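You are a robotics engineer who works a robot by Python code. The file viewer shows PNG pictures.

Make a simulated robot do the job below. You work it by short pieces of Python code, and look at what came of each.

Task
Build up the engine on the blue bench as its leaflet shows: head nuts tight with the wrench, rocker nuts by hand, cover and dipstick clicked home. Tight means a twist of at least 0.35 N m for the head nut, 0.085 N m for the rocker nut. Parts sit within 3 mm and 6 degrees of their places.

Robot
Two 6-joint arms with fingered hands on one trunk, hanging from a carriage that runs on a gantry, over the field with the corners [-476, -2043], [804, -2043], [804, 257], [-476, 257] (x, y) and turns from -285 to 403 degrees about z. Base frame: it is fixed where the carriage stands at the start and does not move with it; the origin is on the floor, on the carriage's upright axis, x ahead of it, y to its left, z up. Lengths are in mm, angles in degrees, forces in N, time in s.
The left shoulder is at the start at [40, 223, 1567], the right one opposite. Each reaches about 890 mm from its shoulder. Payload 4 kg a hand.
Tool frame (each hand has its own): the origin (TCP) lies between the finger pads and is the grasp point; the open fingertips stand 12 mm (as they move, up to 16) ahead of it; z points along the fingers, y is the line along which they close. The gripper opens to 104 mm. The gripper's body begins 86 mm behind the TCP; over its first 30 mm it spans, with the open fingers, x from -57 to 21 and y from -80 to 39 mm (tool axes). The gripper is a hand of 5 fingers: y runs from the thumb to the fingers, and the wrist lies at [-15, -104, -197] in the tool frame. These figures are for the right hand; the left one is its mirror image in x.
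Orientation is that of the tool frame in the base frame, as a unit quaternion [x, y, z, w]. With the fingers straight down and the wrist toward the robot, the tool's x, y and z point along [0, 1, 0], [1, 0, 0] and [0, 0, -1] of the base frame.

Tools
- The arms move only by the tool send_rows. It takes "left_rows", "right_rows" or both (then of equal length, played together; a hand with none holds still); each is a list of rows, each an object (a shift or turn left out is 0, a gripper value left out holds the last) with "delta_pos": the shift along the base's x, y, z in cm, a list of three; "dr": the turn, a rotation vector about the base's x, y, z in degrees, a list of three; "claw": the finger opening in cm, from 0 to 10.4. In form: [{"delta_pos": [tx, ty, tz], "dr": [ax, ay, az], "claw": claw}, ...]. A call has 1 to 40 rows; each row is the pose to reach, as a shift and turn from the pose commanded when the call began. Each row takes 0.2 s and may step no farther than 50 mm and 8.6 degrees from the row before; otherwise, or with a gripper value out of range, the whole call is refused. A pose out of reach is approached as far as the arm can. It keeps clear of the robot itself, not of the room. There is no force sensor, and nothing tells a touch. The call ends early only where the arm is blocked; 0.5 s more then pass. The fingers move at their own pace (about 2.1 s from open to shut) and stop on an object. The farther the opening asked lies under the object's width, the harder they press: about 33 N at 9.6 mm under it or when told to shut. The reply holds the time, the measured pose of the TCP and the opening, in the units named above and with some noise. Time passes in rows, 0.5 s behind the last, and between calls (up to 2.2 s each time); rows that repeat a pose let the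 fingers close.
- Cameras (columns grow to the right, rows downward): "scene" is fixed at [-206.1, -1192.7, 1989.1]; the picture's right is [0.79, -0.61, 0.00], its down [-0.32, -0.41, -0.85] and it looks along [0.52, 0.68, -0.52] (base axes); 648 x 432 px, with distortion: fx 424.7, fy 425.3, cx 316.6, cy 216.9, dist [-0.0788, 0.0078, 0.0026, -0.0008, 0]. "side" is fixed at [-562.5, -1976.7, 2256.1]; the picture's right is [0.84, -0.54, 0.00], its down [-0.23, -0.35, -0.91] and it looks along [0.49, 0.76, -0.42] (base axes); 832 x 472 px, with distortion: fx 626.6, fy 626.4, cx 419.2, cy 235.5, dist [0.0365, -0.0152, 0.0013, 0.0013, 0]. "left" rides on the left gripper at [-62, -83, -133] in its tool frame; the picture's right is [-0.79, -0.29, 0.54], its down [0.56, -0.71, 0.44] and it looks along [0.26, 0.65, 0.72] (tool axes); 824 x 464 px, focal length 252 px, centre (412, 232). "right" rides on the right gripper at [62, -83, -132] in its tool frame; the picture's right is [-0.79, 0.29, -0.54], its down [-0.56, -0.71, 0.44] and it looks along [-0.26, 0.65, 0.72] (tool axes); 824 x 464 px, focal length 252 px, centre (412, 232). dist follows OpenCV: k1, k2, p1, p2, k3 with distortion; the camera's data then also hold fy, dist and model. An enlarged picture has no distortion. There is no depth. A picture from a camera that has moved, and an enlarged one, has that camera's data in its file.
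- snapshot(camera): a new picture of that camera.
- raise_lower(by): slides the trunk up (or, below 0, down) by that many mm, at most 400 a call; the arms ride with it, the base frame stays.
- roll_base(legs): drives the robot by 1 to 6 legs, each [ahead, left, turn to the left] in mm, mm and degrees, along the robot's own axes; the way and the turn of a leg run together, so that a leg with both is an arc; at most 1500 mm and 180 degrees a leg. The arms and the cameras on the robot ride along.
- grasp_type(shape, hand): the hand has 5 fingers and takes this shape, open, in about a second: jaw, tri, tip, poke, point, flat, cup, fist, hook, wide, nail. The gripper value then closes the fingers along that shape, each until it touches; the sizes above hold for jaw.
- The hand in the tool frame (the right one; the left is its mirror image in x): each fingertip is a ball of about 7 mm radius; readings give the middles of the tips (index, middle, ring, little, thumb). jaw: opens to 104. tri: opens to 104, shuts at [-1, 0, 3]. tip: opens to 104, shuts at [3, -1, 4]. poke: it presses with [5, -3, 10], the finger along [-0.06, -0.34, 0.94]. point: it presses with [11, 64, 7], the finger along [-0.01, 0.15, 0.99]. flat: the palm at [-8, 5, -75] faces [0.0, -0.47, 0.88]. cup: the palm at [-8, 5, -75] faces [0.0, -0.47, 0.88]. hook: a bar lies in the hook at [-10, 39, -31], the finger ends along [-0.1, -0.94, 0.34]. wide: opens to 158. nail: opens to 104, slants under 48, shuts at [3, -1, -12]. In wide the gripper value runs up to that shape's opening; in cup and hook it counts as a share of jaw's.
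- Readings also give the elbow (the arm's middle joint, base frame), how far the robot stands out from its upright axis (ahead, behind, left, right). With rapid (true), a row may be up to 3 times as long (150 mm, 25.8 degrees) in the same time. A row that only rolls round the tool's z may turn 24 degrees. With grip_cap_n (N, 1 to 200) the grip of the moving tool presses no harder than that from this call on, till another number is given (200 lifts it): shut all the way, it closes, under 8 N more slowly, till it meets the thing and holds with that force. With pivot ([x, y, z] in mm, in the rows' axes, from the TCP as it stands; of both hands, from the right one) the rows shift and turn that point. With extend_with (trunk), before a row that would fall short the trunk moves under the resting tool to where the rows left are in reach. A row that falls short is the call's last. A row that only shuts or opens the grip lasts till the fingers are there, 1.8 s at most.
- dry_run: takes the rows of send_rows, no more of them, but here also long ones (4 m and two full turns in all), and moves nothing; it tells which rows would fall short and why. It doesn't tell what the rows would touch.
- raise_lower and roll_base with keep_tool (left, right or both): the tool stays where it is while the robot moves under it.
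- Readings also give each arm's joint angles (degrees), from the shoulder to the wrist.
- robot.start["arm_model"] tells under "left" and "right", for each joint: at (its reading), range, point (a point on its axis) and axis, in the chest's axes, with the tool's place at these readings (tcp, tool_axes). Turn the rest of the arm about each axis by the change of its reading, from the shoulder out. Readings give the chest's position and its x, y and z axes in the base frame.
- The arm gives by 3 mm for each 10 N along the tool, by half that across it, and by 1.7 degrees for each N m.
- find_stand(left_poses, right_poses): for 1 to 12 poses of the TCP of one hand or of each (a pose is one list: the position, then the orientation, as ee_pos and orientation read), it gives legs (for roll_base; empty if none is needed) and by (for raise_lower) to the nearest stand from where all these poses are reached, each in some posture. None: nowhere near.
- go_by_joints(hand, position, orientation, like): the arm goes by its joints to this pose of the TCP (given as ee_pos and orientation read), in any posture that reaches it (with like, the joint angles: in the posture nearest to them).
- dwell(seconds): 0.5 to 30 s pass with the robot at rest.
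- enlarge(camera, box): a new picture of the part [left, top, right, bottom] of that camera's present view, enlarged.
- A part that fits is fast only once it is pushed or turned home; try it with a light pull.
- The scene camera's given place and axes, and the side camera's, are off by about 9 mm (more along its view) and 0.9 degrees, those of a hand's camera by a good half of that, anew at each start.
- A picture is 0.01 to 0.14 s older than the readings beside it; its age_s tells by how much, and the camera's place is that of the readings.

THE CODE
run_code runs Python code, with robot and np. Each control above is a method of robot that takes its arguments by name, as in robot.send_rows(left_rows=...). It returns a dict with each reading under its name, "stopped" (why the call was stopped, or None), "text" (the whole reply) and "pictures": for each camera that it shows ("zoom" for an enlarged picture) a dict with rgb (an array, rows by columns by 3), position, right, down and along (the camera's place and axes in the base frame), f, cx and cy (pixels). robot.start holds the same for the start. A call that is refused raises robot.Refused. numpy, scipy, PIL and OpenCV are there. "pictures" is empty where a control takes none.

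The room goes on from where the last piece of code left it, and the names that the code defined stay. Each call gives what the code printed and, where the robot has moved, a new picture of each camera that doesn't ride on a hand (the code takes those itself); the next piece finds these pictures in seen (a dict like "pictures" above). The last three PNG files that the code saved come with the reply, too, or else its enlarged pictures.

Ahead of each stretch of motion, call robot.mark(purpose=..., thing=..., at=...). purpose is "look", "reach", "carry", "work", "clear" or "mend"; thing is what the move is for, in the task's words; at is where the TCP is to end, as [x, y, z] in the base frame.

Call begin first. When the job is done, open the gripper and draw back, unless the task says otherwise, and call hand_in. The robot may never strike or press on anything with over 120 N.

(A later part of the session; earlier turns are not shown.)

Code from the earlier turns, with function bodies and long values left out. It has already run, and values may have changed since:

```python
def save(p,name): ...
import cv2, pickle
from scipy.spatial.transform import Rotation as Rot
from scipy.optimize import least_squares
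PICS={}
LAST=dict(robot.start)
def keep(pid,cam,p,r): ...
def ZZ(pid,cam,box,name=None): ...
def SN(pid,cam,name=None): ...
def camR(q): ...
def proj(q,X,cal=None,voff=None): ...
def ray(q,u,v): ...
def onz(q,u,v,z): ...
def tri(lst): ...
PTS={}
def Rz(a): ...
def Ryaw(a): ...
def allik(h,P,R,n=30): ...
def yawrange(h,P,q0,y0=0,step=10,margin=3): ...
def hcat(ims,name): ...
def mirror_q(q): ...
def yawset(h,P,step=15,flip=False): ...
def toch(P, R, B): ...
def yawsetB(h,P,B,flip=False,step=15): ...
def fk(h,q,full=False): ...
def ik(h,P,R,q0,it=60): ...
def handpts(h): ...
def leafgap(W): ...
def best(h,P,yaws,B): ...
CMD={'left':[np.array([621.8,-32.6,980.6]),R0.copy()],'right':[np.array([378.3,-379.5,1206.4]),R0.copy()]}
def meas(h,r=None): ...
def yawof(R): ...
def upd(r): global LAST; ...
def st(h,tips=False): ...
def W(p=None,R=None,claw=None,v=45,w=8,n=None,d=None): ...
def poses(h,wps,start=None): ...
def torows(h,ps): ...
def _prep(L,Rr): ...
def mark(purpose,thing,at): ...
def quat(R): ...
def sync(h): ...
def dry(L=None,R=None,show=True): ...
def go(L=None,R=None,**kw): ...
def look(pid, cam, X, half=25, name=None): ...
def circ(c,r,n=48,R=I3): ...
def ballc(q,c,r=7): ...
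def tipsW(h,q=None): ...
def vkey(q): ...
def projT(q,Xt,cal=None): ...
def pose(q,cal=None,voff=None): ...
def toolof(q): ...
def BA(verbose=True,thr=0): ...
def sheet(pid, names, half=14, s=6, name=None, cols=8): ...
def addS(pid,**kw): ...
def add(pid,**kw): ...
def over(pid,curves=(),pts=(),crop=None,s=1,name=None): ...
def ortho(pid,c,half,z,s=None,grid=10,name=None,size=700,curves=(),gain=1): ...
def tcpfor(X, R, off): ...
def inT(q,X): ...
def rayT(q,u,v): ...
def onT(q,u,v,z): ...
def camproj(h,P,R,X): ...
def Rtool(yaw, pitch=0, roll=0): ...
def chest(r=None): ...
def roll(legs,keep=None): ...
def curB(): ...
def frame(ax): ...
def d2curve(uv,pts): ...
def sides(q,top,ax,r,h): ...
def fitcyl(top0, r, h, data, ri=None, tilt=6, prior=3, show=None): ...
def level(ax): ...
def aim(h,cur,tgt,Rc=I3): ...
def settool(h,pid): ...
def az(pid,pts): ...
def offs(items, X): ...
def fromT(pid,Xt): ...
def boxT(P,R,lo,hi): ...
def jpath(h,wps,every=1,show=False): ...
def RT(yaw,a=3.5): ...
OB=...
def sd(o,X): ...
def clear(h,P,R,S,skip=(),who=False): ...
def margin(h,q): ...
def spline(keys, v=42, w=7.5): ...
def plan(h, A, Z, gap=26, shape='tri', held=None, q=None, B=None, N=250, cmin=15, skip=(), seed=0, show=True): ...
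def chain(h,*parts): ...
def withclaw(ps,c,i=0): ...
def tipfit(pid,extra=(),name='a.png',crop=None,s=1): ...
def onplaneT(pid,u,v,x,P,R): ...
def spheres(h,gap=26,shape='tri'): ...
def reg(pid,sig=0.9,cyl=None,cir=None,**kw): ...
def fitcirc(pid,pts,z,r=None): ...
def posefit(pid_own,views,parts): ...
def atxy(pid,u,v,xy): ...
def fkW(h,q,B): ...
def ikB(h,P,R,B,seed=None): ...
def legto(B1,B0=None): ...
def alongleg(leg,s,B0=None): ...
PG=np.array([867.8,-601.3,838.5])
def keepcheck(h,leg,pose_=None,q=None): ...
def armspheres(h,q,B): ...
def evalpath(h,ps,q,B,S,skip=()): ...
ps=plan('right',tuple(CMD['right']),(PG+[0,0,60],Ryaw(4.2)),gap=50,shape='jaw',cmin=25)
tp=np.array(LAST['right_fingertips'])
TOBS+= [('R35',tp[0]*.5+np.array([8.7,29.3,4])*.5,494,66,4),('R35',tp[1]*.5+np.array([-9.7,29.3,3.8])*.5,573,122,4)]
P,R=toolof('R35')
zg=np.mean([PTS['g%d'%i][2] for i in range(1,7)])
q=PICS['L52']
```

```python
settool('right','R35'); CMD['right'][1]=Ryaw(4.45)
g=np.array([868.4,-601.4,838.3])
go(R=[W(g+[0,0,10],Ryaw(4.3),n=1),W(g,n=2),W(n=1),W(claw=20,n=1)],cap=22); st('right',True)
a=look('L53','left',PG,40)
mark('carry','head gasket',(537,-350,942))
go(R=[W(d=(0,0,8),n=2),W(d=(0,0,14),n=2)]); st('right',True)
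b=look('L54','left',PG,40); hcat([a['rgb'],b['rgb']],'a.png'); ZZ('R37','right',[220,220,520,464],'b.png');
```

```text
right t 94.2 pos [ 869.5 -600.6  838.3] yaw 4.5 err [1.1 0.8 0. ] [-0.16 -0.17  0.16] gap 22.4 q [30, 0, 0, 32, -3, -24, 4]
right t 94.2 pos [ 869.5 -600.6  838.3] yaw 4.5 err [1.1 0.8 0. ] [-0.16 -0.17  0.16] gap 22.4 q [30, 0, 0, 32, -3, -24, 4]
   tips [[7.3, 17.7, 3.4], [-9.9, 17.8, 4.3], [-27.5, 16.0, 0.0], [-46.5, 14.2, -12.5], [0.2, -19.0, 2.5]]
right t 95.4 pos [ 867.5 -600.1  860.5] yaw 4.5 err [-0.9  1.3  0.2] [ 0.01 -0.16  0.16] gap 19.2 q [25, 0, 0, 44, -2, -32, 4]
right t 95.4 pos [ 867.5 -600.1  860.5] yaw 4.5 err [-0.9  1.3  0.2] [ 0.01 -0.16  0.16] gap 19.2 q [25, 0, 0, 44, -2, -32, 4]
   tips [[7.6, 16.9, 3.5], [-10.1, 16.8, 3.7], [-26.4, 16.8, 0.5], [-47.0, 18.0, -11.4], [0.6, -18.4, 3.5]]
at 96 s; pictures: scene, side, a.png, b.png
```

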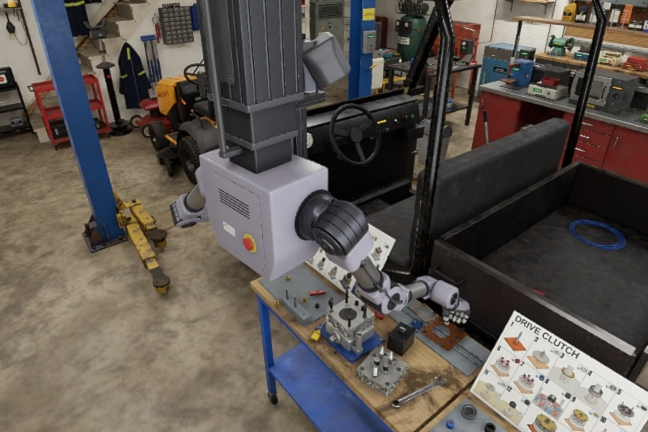

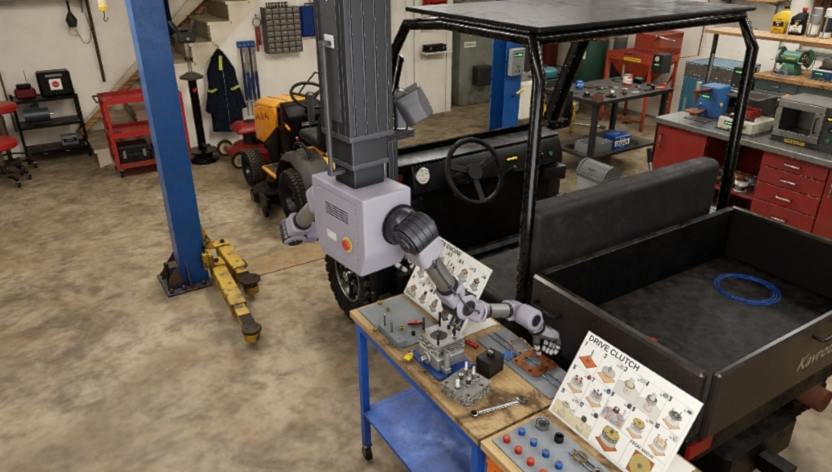

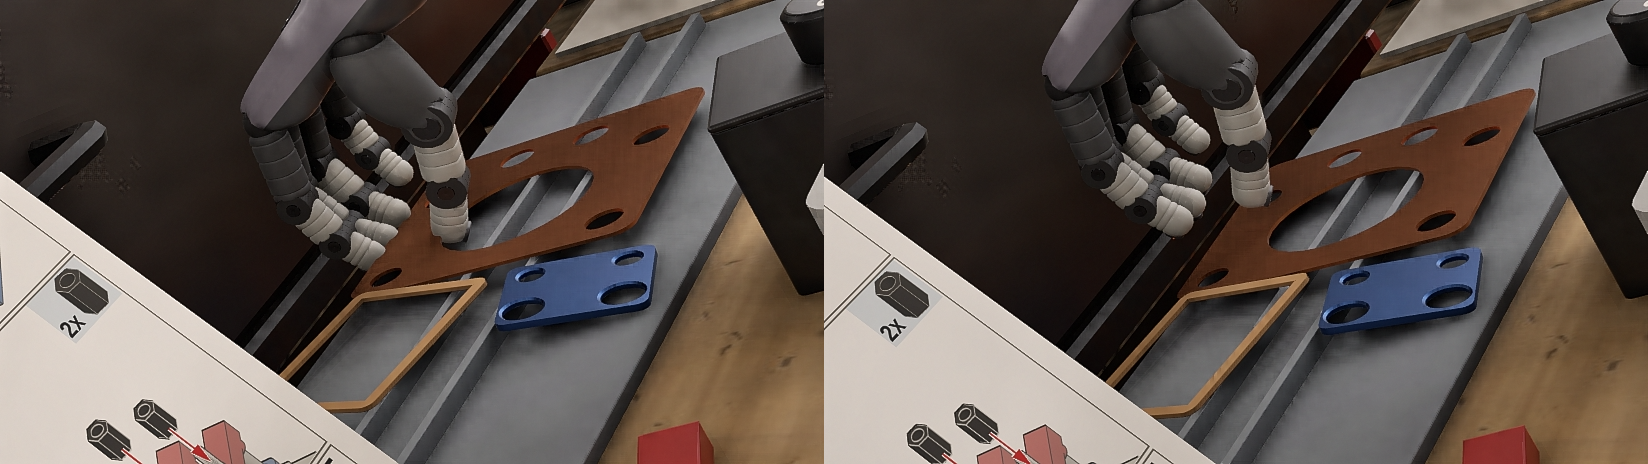

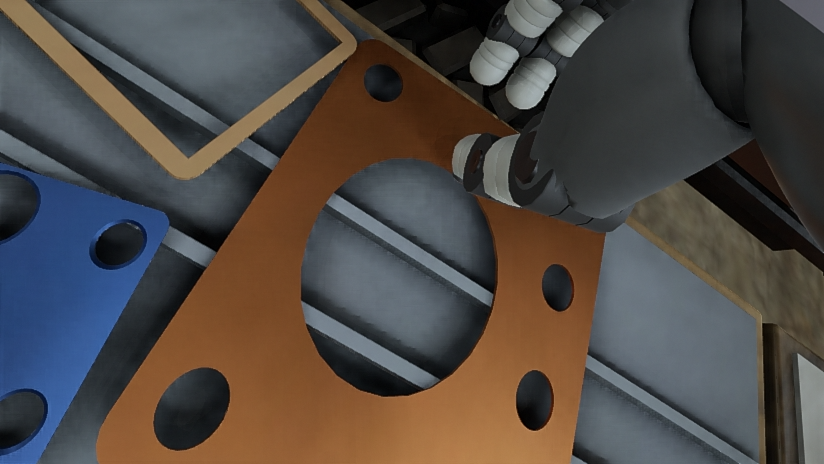

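```python
reg('L53',gp1=(622,294),gp2=(627,257),gp3=(529,274),gp4=(521,309))
P=np.array([868.4,-601.4,838.3]); tp=np.array([[7.3,17.7,3.4],[-9.9,17.8,4.3],[-27.5,16,0],[0.2,-19,2.5]])
q=PICS['L53']; Gc=np.array([821.3,-605.0,835.7])
edge=np.linspace([880.9,-555,835.7],[887.5,-670,835.7],200)
a=over('L53',[ballc(q,t) for t in P+tp@Ryaw(4.3).T]+[(circ(Gc,32.6,300),(255,255,0)),(edge,(255,255,0))]+[(circ(PTS['g%d'%i],7.4),(255,255,0)) for i in range(1,7)],crop=(300,60,720,320),s=3.5,name='a.png')
over('L53',crop=(320,170,500,300),s=7,name='b.png');
```

```text
L53 off [ 0.03  0.18 -0.28] [0.03 0.01 0.01] res [-0.4 -0.1  0.6  0.2  0.1 -0.2 -0.2  0.3]
at 96 s; pictures: a.png, b.png
```

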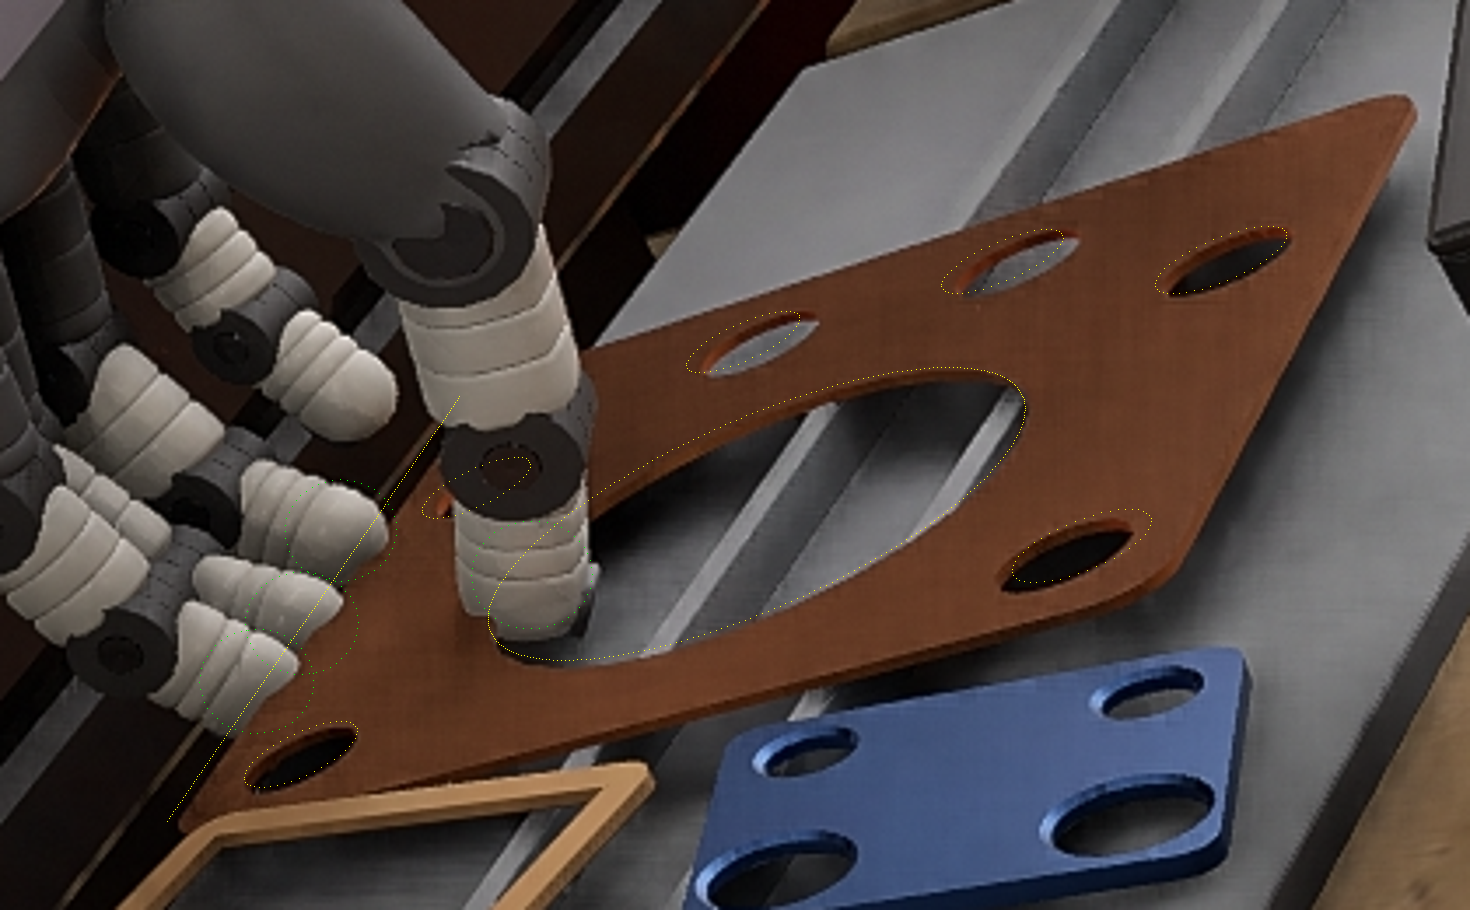

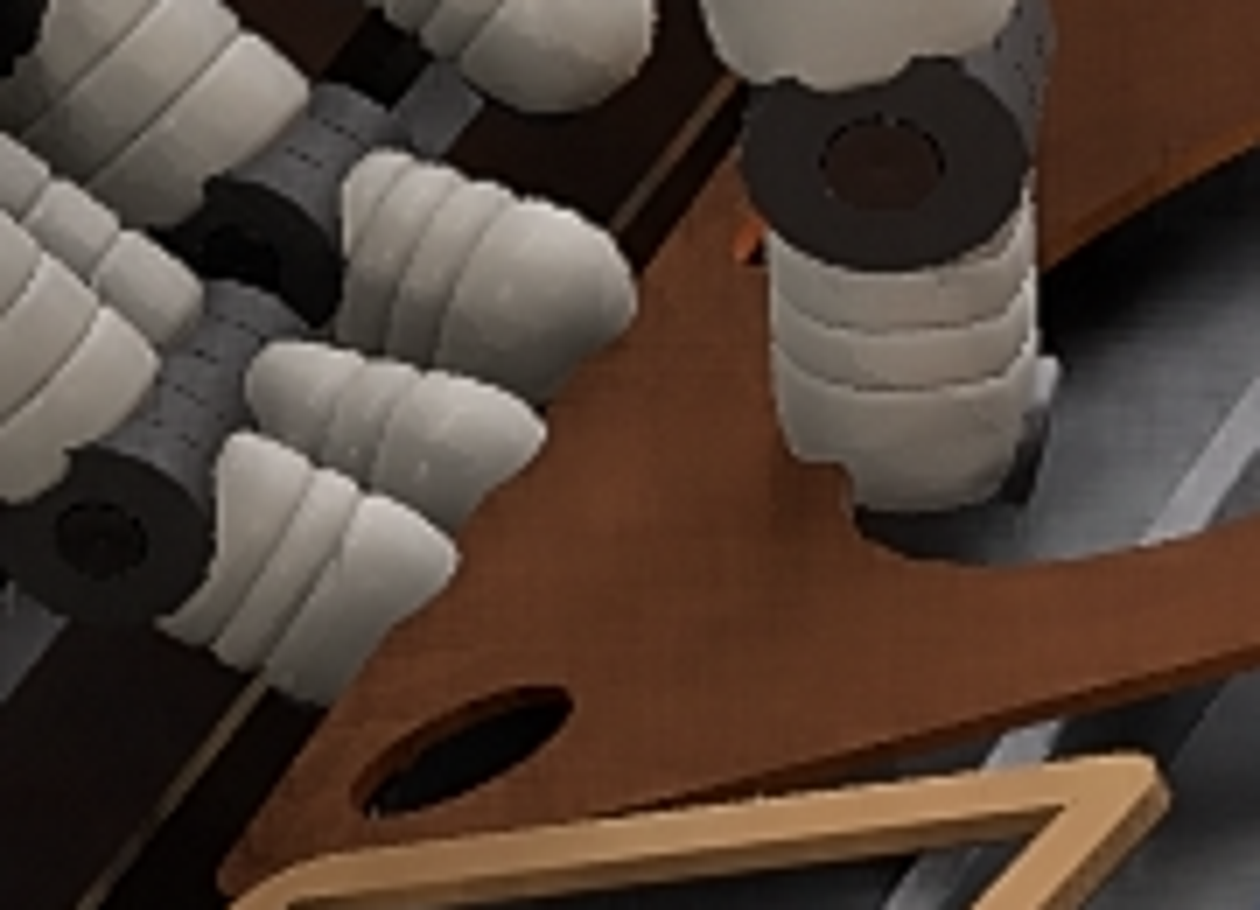

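```python
GM={'g1':(-35.85,-47.85),'g2':(-35.85,47.85),'g3':(35.85,47.85),'g4':(35.85,-47.85),'g5':(56.8,-16.9),'g6':(56.8,16.9)}
GM={k:np.r_[v,0] for k,v in GM.items()}
def fitrigid(model,data,P0,Rot0,cir=None,tilt=5,prior=10,lines=None):
    # data {pid:{name:(u,v)}}; cir {pid:[(centre in model,r,pts)]}; lines {pid:[(a,b,pts)]}
    def T(x): return np.array(P0)+x[:3],cv2.Rodrigues(x[3:])[0]@Rot0
    def res(x):
        P,R=T(x); out=[x[:3]/prior,x[3:]/np.radians([tilt,tilt,10])]
        for pid,d in data.items():
            for k,uv in d.items(): out.append((proj(pid,P+R@model[k])-np.array(uv)-.5)/1.2)
        for pid,l in (cir or {}).items():
            for c,r,pts in l: out.append(d2curve(proj(pid,circ(P+R@np.array(c,float),r,90,R)),np.array(pts)+.5)/1.5)
        for pid,l in (lines or {}).items():
            for a,b,pts in l: out.append(d2curve(proj(pid,P+np.array([a,b],float)@R.T),np.array(pts)+.5)/1.5)
        return np.concatenate(out)
    s=least_squares(res,np.zeros(6),x_scale=[1,1,1,.01,.01,.01],loss='soft_l1'); P,R=T(s.x)
    print('origin',P,'yaw %.2f'%np.degrees(np.arctan2(R[1,0],R[0,0])),'up',np.degrees(R[:2,2]),'res',s.fun[6:].round(1)); return P,R
reg('R37',gp3=(118,244)); reg('L54',gp1=(1447-824,297),gp2=(1453-824,260),gp3=(1354-824,277),gp4=(1345-824,312))
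GP,GR=fitrigid(GM,{'R37':dict(g2=(383,83),g1=(191,408),g5=(535,400),g6=(558,287)),'L54':dict(g1=(1436-824,221),g2=(1213-824,278),g4=(1482-824,137),g5=(1421-824,136),g6=(1346-824,159))},Gc,Rz(-86))
print(toolof('R37')[0],CMD['right'][0])
over('R37',[circ(GP+GR@GM[k],7.4,80,GR) for k in GM]+[circ(GP,32.6,300,GR)],name='a.png');
```

```text
R37 off [-0.91  0.31 -0.02] [0.01 0.01 0.  ] res [-0.2  0.1]
L54 off [ 0.02  0.2  -0.32] [0.03 0.01 0.01] res [-0.1 -0.1  0.2 -0.  -0.2 -0.2  0.2  0.6]
origin [ 818.57 -603.95  835.16] yaw -87.37 up [-0.01  0.01] res [-0.1 -0.   0.8  0.2 -1.2  0.2 -1.   0.8 -0.   0.4  0.  -0.1 -0.2 -0.4 -0.8 -0.  -0.7 -0.5]
[ 867.72 -600.6   859.72] [ 868.4 -601.4  860.3]
at 96 s; pictures: a.png
```

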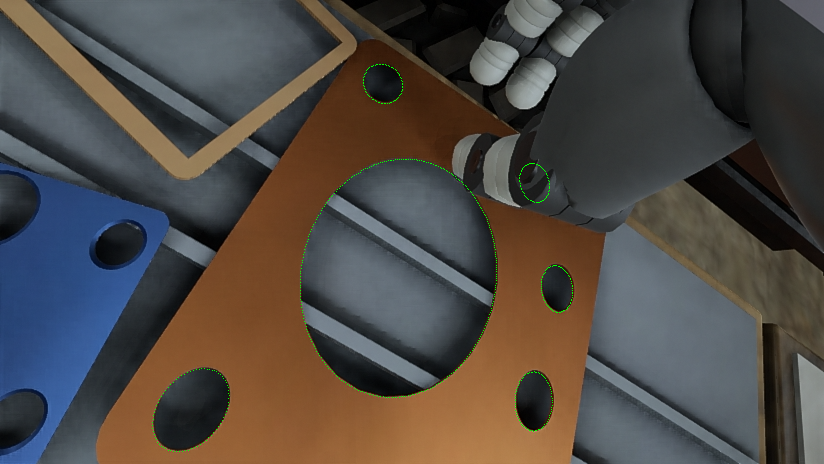

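```python
settool('right','R37')
def Rroll(yaw,ry=0,rx=0): return Ryaw(yaw)@Rot.from_euler('yx',[ry,rx],degrees=True).as_matrix()
yg=2.6; Rg=Rroll(yg,5.0)
g=GP+GR@[-2,48.5,0]; g[2]=835.4-1.0+2.8
mark('mend','head gasket',g)
go(R=[W(claw=40,n=1),W(g+[0,0,9],Rg,n=1),W(g,n=2),W(n=1),W(claw=0,n=1)],cap=10); st('right',True)
a=look('L55','left',PG,40); over('L55',crop=(280,120,560,320),s=4,name='a.png'); ZZ('R38','right',[220,220,520,464],'b.png');
```

```text
right t 99.6 pos [ 868.4 -600.9  838.6] yaw 2.4 err [ 1.47 -1.17  1.4 ] [ 0.02  0.06 -0.25] gap 20.4 q [30, 2, 0, 33, 7, -26, 0]
right t 99.6 pos [ 868.4 -600.9  838.6] yaw 2.4 err [ 1.47 -1.17  1.4 ] [ 0.02  0.06 -0.25] gap 20.4 q [30, 2, 0, 33, 7, -26, 0]
   tips [[7.6, 16.9, 3.5], [-10.1, 16.8, 3.7], [-26.0, 17.3, 0.6], [-46.1, 11.9, -12.1], [-0.6, -19.7, 3.2]]
at 100 s; pictures: scene, side, a.png, b.png
```

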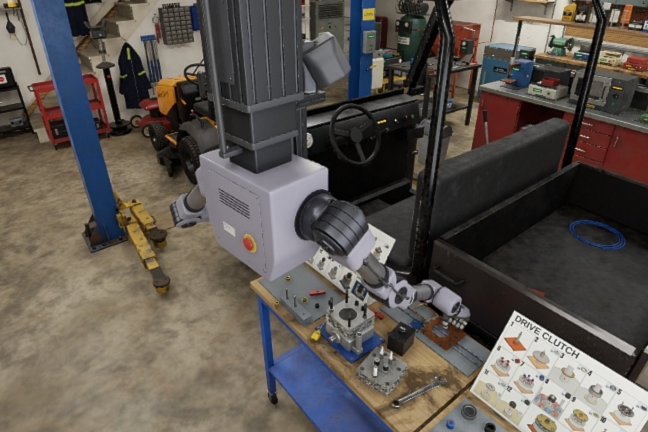

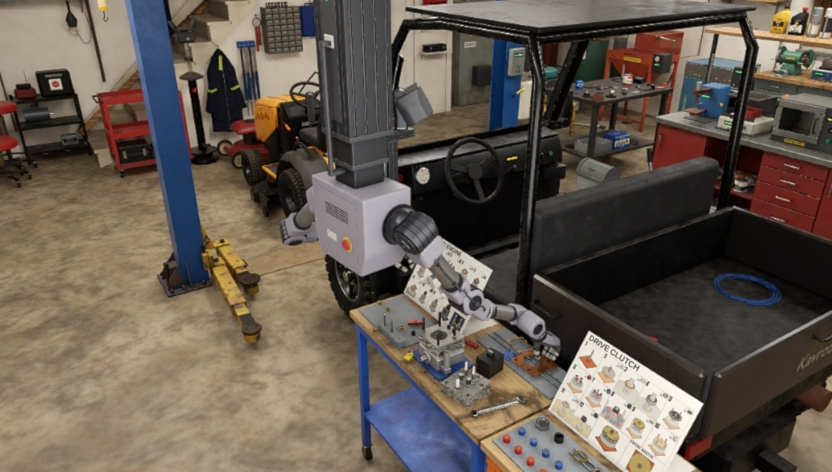

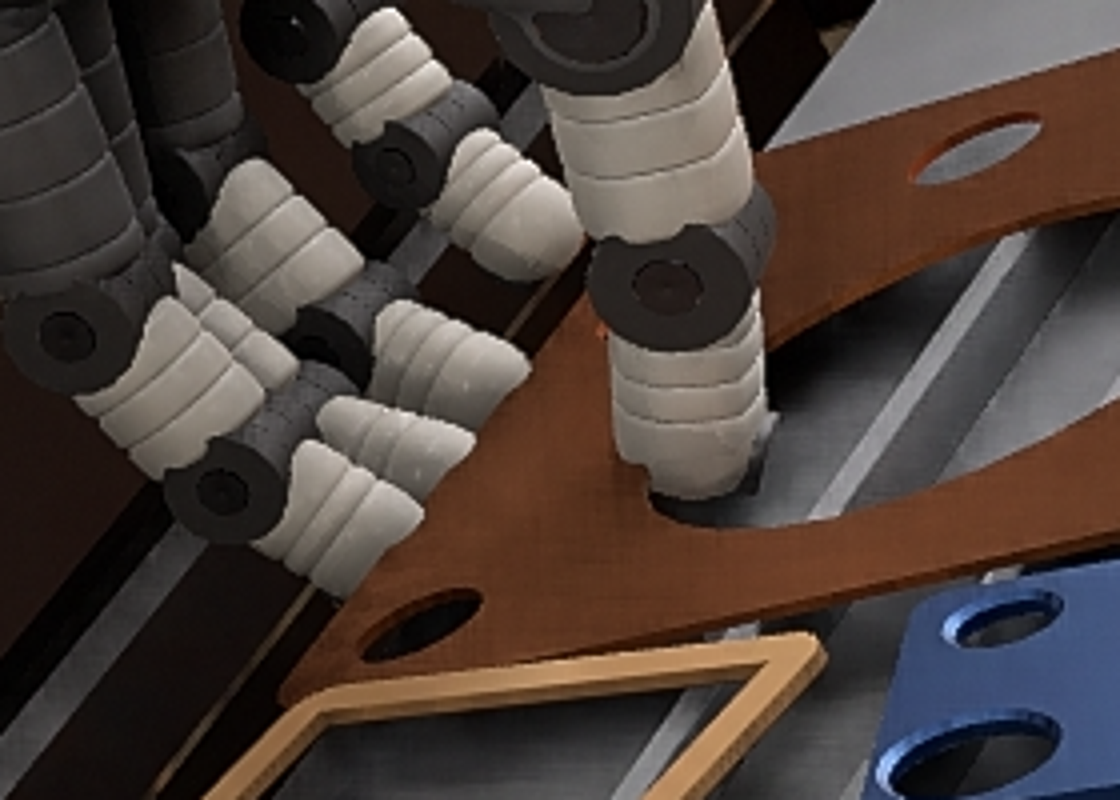

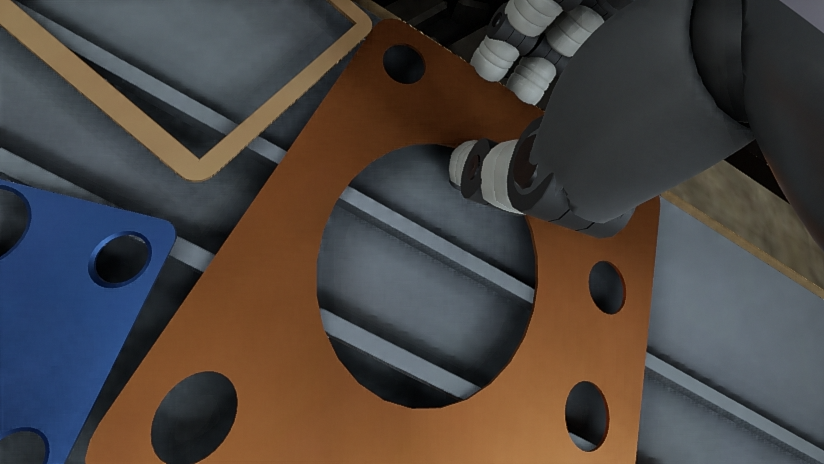

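```python
go(R=[W(d=(0,0,8),n=3)]); st('right',True)
a=look('L56','left',PG,40); b=ZZ('R39','right',[220,220,520,464]); hcat([a['rgb'],b['rgb']],'a.png');
```

```text
right t 100.6 pos [ 866.9 -600.7  844. ] yaw 2.3 err [-0.03 -0.97 -1.2 ] [ 0.03 -0.1  -0.25] gap 19.4 q [28, 2, 0, 38, 6, -28, 1]
right t 100.6 pos [ 866.9 -600.7  844. ] yaw 2.3 err [-0.03 -0.97 -1.2 ] [ 0.03 -0.1  -0.25] gap 19.4 q [28, 2, 0, 38, 6, -28, 1]
   tips [[7.6, 16.9, 3.5], [-10.1, 16.8, 3.7], [-27.6, 15.9, -0.1], [-46.1, 11.9, -12.1], [-0.6, -19.7, 3.2]]
at 101 s; pictures: scene, side, a.png
```

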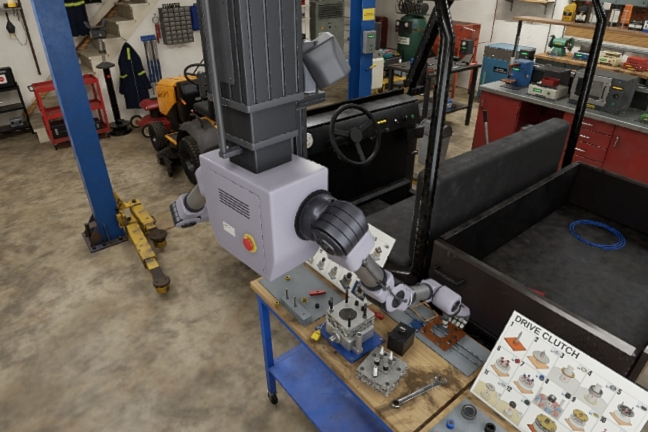

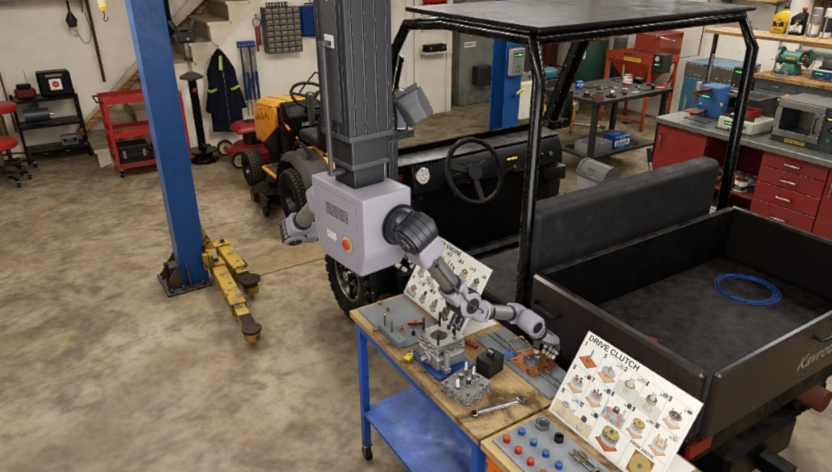

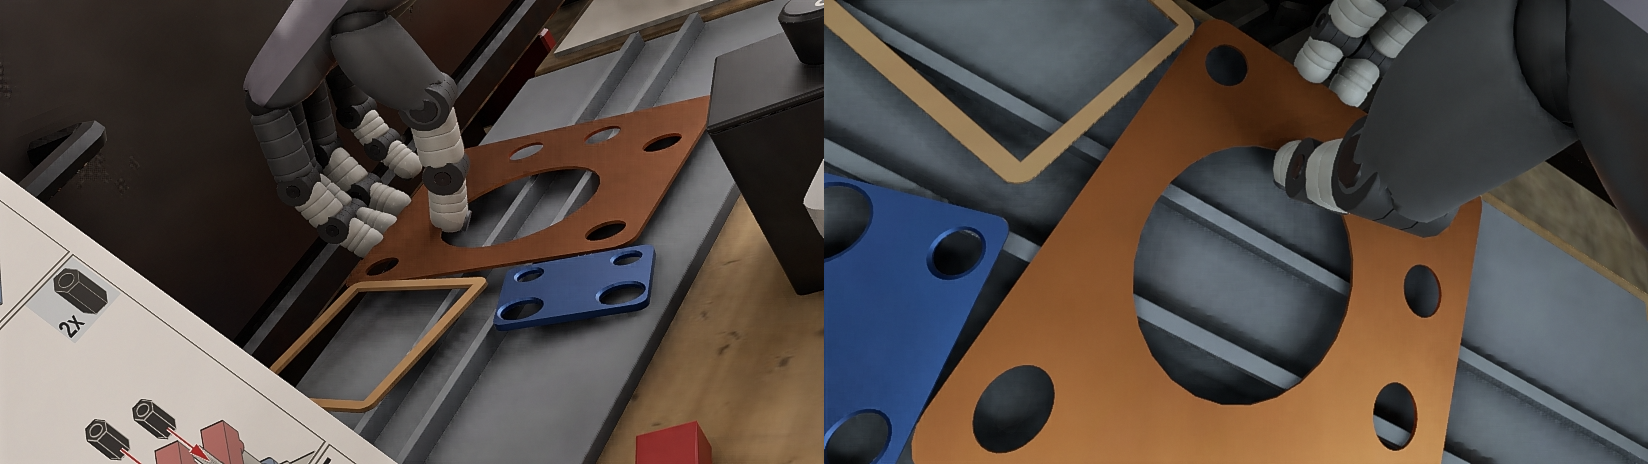

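```python
reg('L56',gp1=(622,294),gp2=(627,257),gp3=(529,274),gp4=(521,309)); reg('R39',gp3=(956-824,253))
G2,GR2=fitrigid(GM,{'R39':dict(g2=(1227-824,64),g1=(1013-824,408),g5=(1395-824,416),g6=(1422-824,291)),'L56':dict(g1=(605,230),g2=(382,266),g4=(662,143),g5=(602,135),g6=(526,152))},GP+[0,0,5],GR,tilt=15)
print(toolof('R39')[0],CMD['right'][0])
for k in GM: print(k,G2+GR2@GM[k])
ZZ('R40','right',[290,215,400,290],'a.png'); over('L56',crop=(250,200,520,420),s=4,name='b.png');
```

```text
L56 off [ 0.2   0.23 -0.18] [0.02 0.   0.02] res [-0.5 -0.1  0.6  0.2  0.1 -0.2 -0.2  0.3]
R39 off [-0.63  0.57  0.04] [0.01 0.01 0.  ] res [-0.2  0. ]
origin [ 816.66 -599.68  837.34] yaw -90.79 up [-3.79 -0.35] res [ 0.1 -0.2 -0.   0.1 -0.1 -0.1  0.2 -0.3 -0.1  0.  -0.1  0.3  0.2 -0.2  0.2  0.3  0.3 -0.4]
[ 866.47 -599.97  844.47] [ 866.93 -599.73  845.2 ]
g1 [ 769.42 -563.15  834.44]
g2 [ 864.9  -564.51  840.76]
g3 [ 863.91 -636.21  840.25]
g4 [ 768.42 -634.84  833.93]
g5 [ 799.01 -656.23  835.82]
g6 [ 832.74 -656.71  838.06]
at 101 s; pictures: a.png, b.png
```

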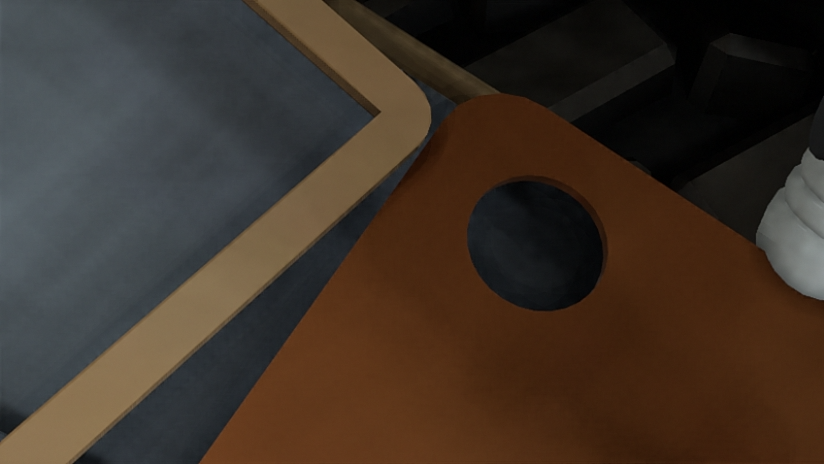

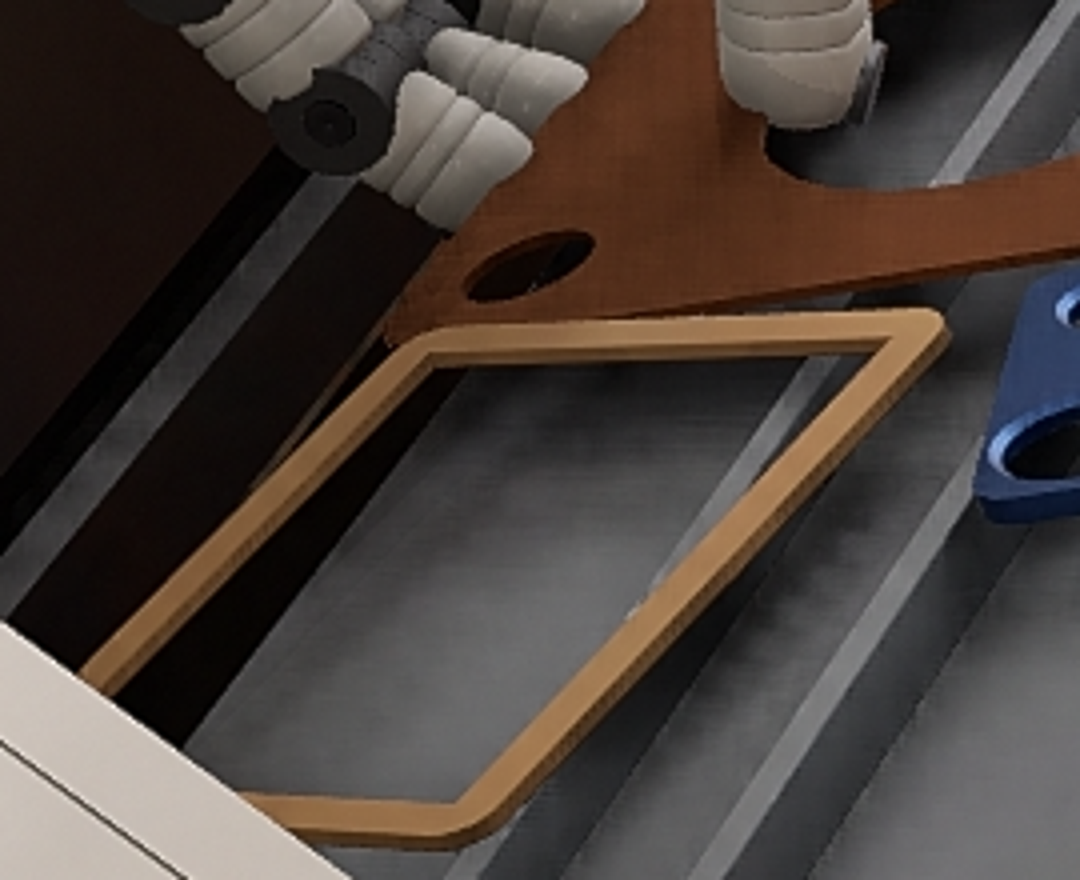

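```python
settool('right','R39')
P=CMD['right'][0].copy(); P[2]=835.6
Rg2=Rroll(2.4,5.0,-2.5); print((Rg2@[0,-19,3])[2],(Rg2@[0,17,3])[2])
if (Rg2@[0,-19,3])[2]>(Rg2@[0,17,3])[2]: Rg2=Rroll(2.4,5.0,2.5)
go(R=[W(P,Rg2,n=3)])
go(R=[W(claw=0,n=1),W(d=(-3,-14,0.3),n=3)],cap=28); st('right',True)
a=look('L57','left',PG,40); b=ZZ('R41','right',[220,220,520,464]); hcat([a['rgb'],b['rgb']],'a.png');
```

```text
-3.8145079843748864 -2.2442100392227906
right t 101.7 pos [ 869.6 -602.1  838.3] yaw 2.3 err [ 3.13 -2.13  2.7 ] [-0.17 -0.53 -0.1 ] gap 10.0 q [27, 2, 0, 36, 7, -23, 0]
right t 103.0 pos [ 868.3 -614.8  840.5] yaw 2.3 err [ 4.83 -0.83  4.6 ] [-0.09 -0.6  -0.1 ] gap 0.0 q [27, 3, 0, 38, 10, -24, -2]
right t 103.0 pos [ 868.3 -614.8  840.5] yaw 2.3 err [ 4.83 -0.83  4.6 ] [-0.09 -0.6  -0.1 ] gap 0.0 q [27, 3, 0, 38, 10, -24, -2]
   tips [[5.9, 9.6, 4.9], [-10.2, 4.0, 2.8], [-27.0, 10.0, 0.2], [-44.0, 5.1, -12.4], [0.1, -0.4, 0.8]]
at 103 s; pictures: scene, side, a.png
```

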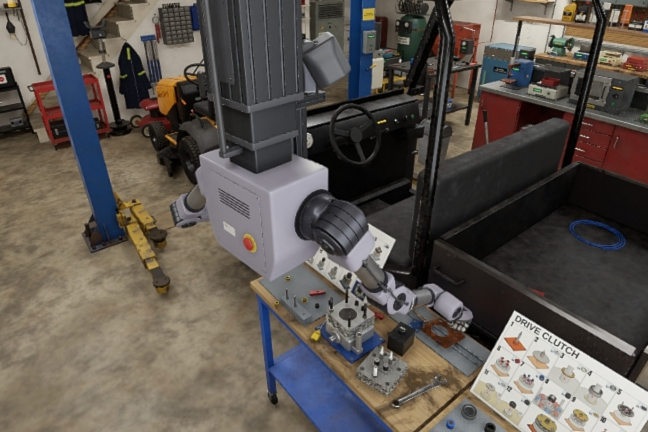

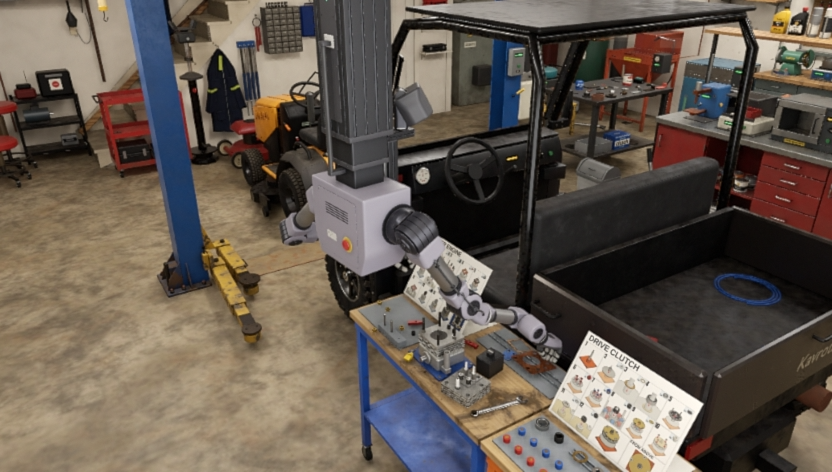

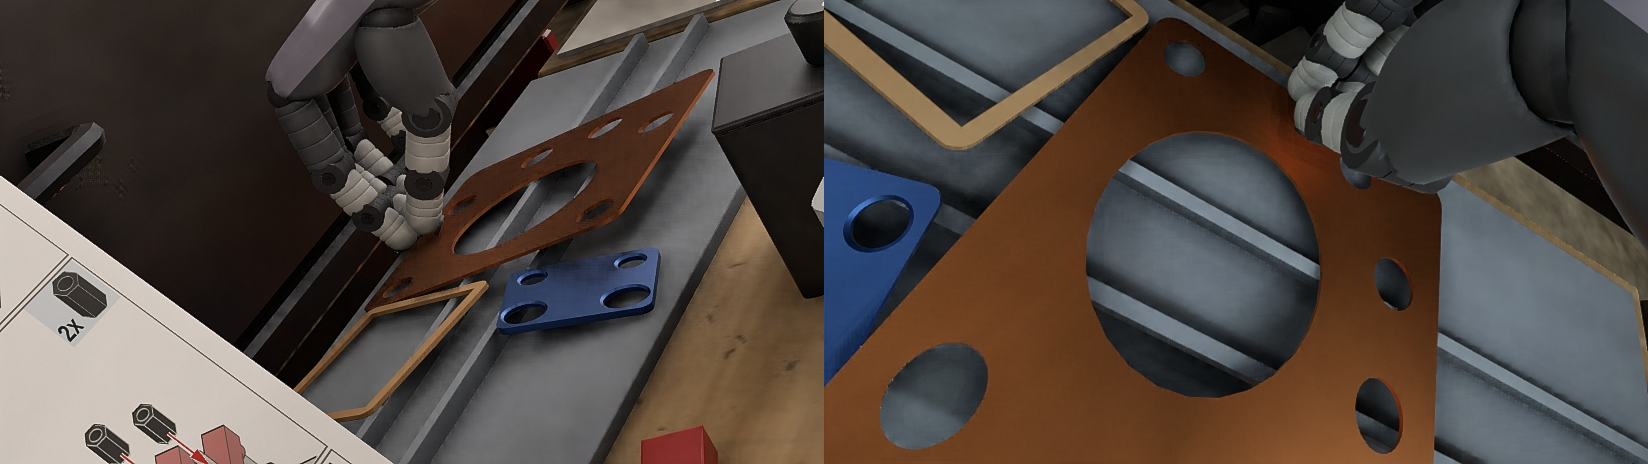

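```python
go(R=[W(d=(2,0,8),n=2),W(d=(0,0,25),R=Ryaw(0),n=2)]); st('right',True)
a=look('L58','left',PG,40,'a.png'); b=ZZ('R42','right',[130,200,560,464],'b.png');
```

```text
right t 104.3 pos [ 866.3 -616.1  867.4] yaw -0.3 err [ 0.83 -2.13 -1.5 ] [-0.16 -0.   -0.32] gap 0.0 q [24, 1, 0, 47, -6, -34, 11]
right t 104.3 pos [ 866.3 -616.1  867.4] yaw -0.3 err [ 0.83 -2.13 -1.5 ] [-0.16 -0.   -0.32] gap 0.0 q [24, 1, 0, 47, -6, -34, 11]
   tips [[6.3, 6.1, 4.5], [-10.2, 4.0, 2.8], [-25.6, 3.5, 0.0], [-44.0, 5.1, -12.4], [-0.9, 3.1, -0.2]]
at 104 s; pictures: scene, side, a.png, b.png
```

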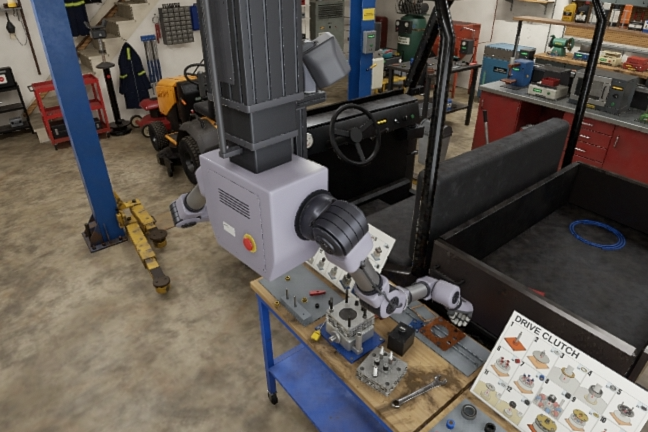

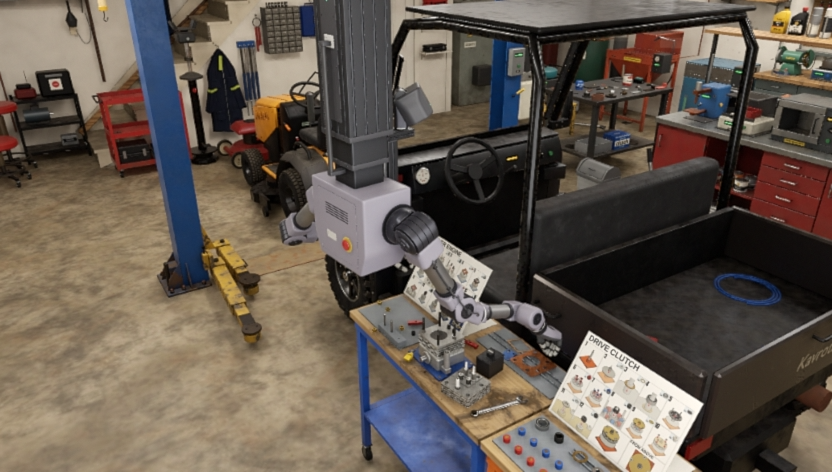

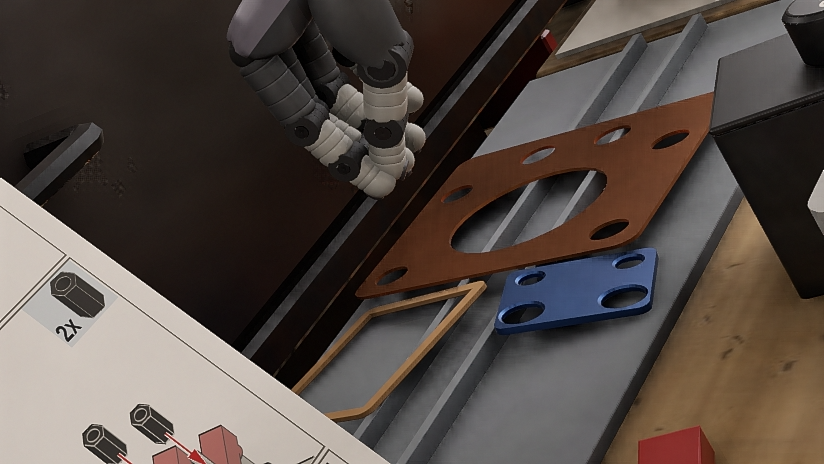

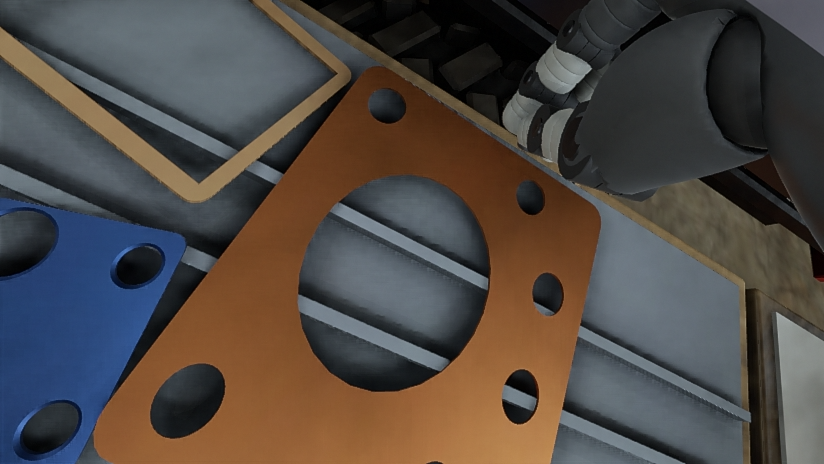

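```python
reg('L58',gp1=(624,297),gp2=(630,261),gp3=(531,278),gp4=(522,313)); reg('R42',gp3=(137,265),gp2=(47,429))
GP,GR=fitrigid(GM,{'R42':dict(g2=(387,105),g1=(187,400),g5=(520,396),g6=(548,294),g3=(530,197)),'L58':dict(g1=(609,229),g2=(392,275),g4=(670,139),g5=(612,135),g6=(539,155),g3=(457,194))},GP,GR,tilt=15)
print(toolof('R42')[0],CMD['right'][0])
upd(robot.grasp_type(shape='nail',hand='right')); st('right',True)
go(R=[W(claw=38,n=1)],cap=6); st('right',True)
P=CMD['right'][0]
look('L59','left',P,25); over('L59',crop=(250,100,550,330),s=4,name='a.png'); ZZ('R43','right',[340,215,480,335],'b.png');
```

```text
L58 off [-0.16 -0.04 -0.05] [-0.    0.01 -0.02] res [-0.1  0.5  0.1 -0.2 -0.2 -0.5  0.2  0.2]
R42 off [-0.01 -0.14  0.86] [-0.  0. -0.] res [ 0.5 -1.5 -0.2  0.9]
origin [ 814.2  -600.61  836.06] yaw -92.10 up [ 0.26 -0.24] res [-0.  -1.7 -0.7 -0.4  0.9 -0.4  0.3 -0.9  0.7 -1.2  0.3 -0.6  0.5  0.4  0.9  0.1  1.5 -0.1  0.4 -0.1  1.4  0.1]
[ 865.68 -616.14  867.68] [ 865.47 -613.97  868.9 ]
right t 105.2 pos [ 867.4 -615.1  869.1] yaw -0.3 err [ 1.93 -1.13  0.2 ] [-0.16 -0.16 -0.32] gap 97.2 q [24, 1, 0, 47, -6, -34, 11]
   tips [[9.2, 54.0, 3.8], [-10.2, -3.9, -46.2], [-25.9, -9.9, -53.5], [-41.7, -11.9, -58.6], [-0.1, -53.1, 2.9]]
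right t 107.2 pos [ 867.3 -615.2  869. ] yaw -0.3 err [ 1.83 -1.23  0.1 ] [ 0.   -0.16 -0.32] gap 38.7 q [24, 1, 0, 47, -6, -34, 10]
right t 107.2 pos [ 867.3 -615.2  869. ] yaw -0.3 err [ 1.83 -1.23  0.1 ] [ 0.   -0.16 -0.32] gap 38.7 q [24, 1, 0, 47, -6, -34, 10]
   tips [[8.3, 24.7, -12.1], [-10.2, -4.4, -47.2], [-26.6, -7.5, -56.1], [-42.1, -8.8, -61.7], [0.8, -26.9, -12.6]]
at 107 s; pictures: scene, side, a.png, b.png
```

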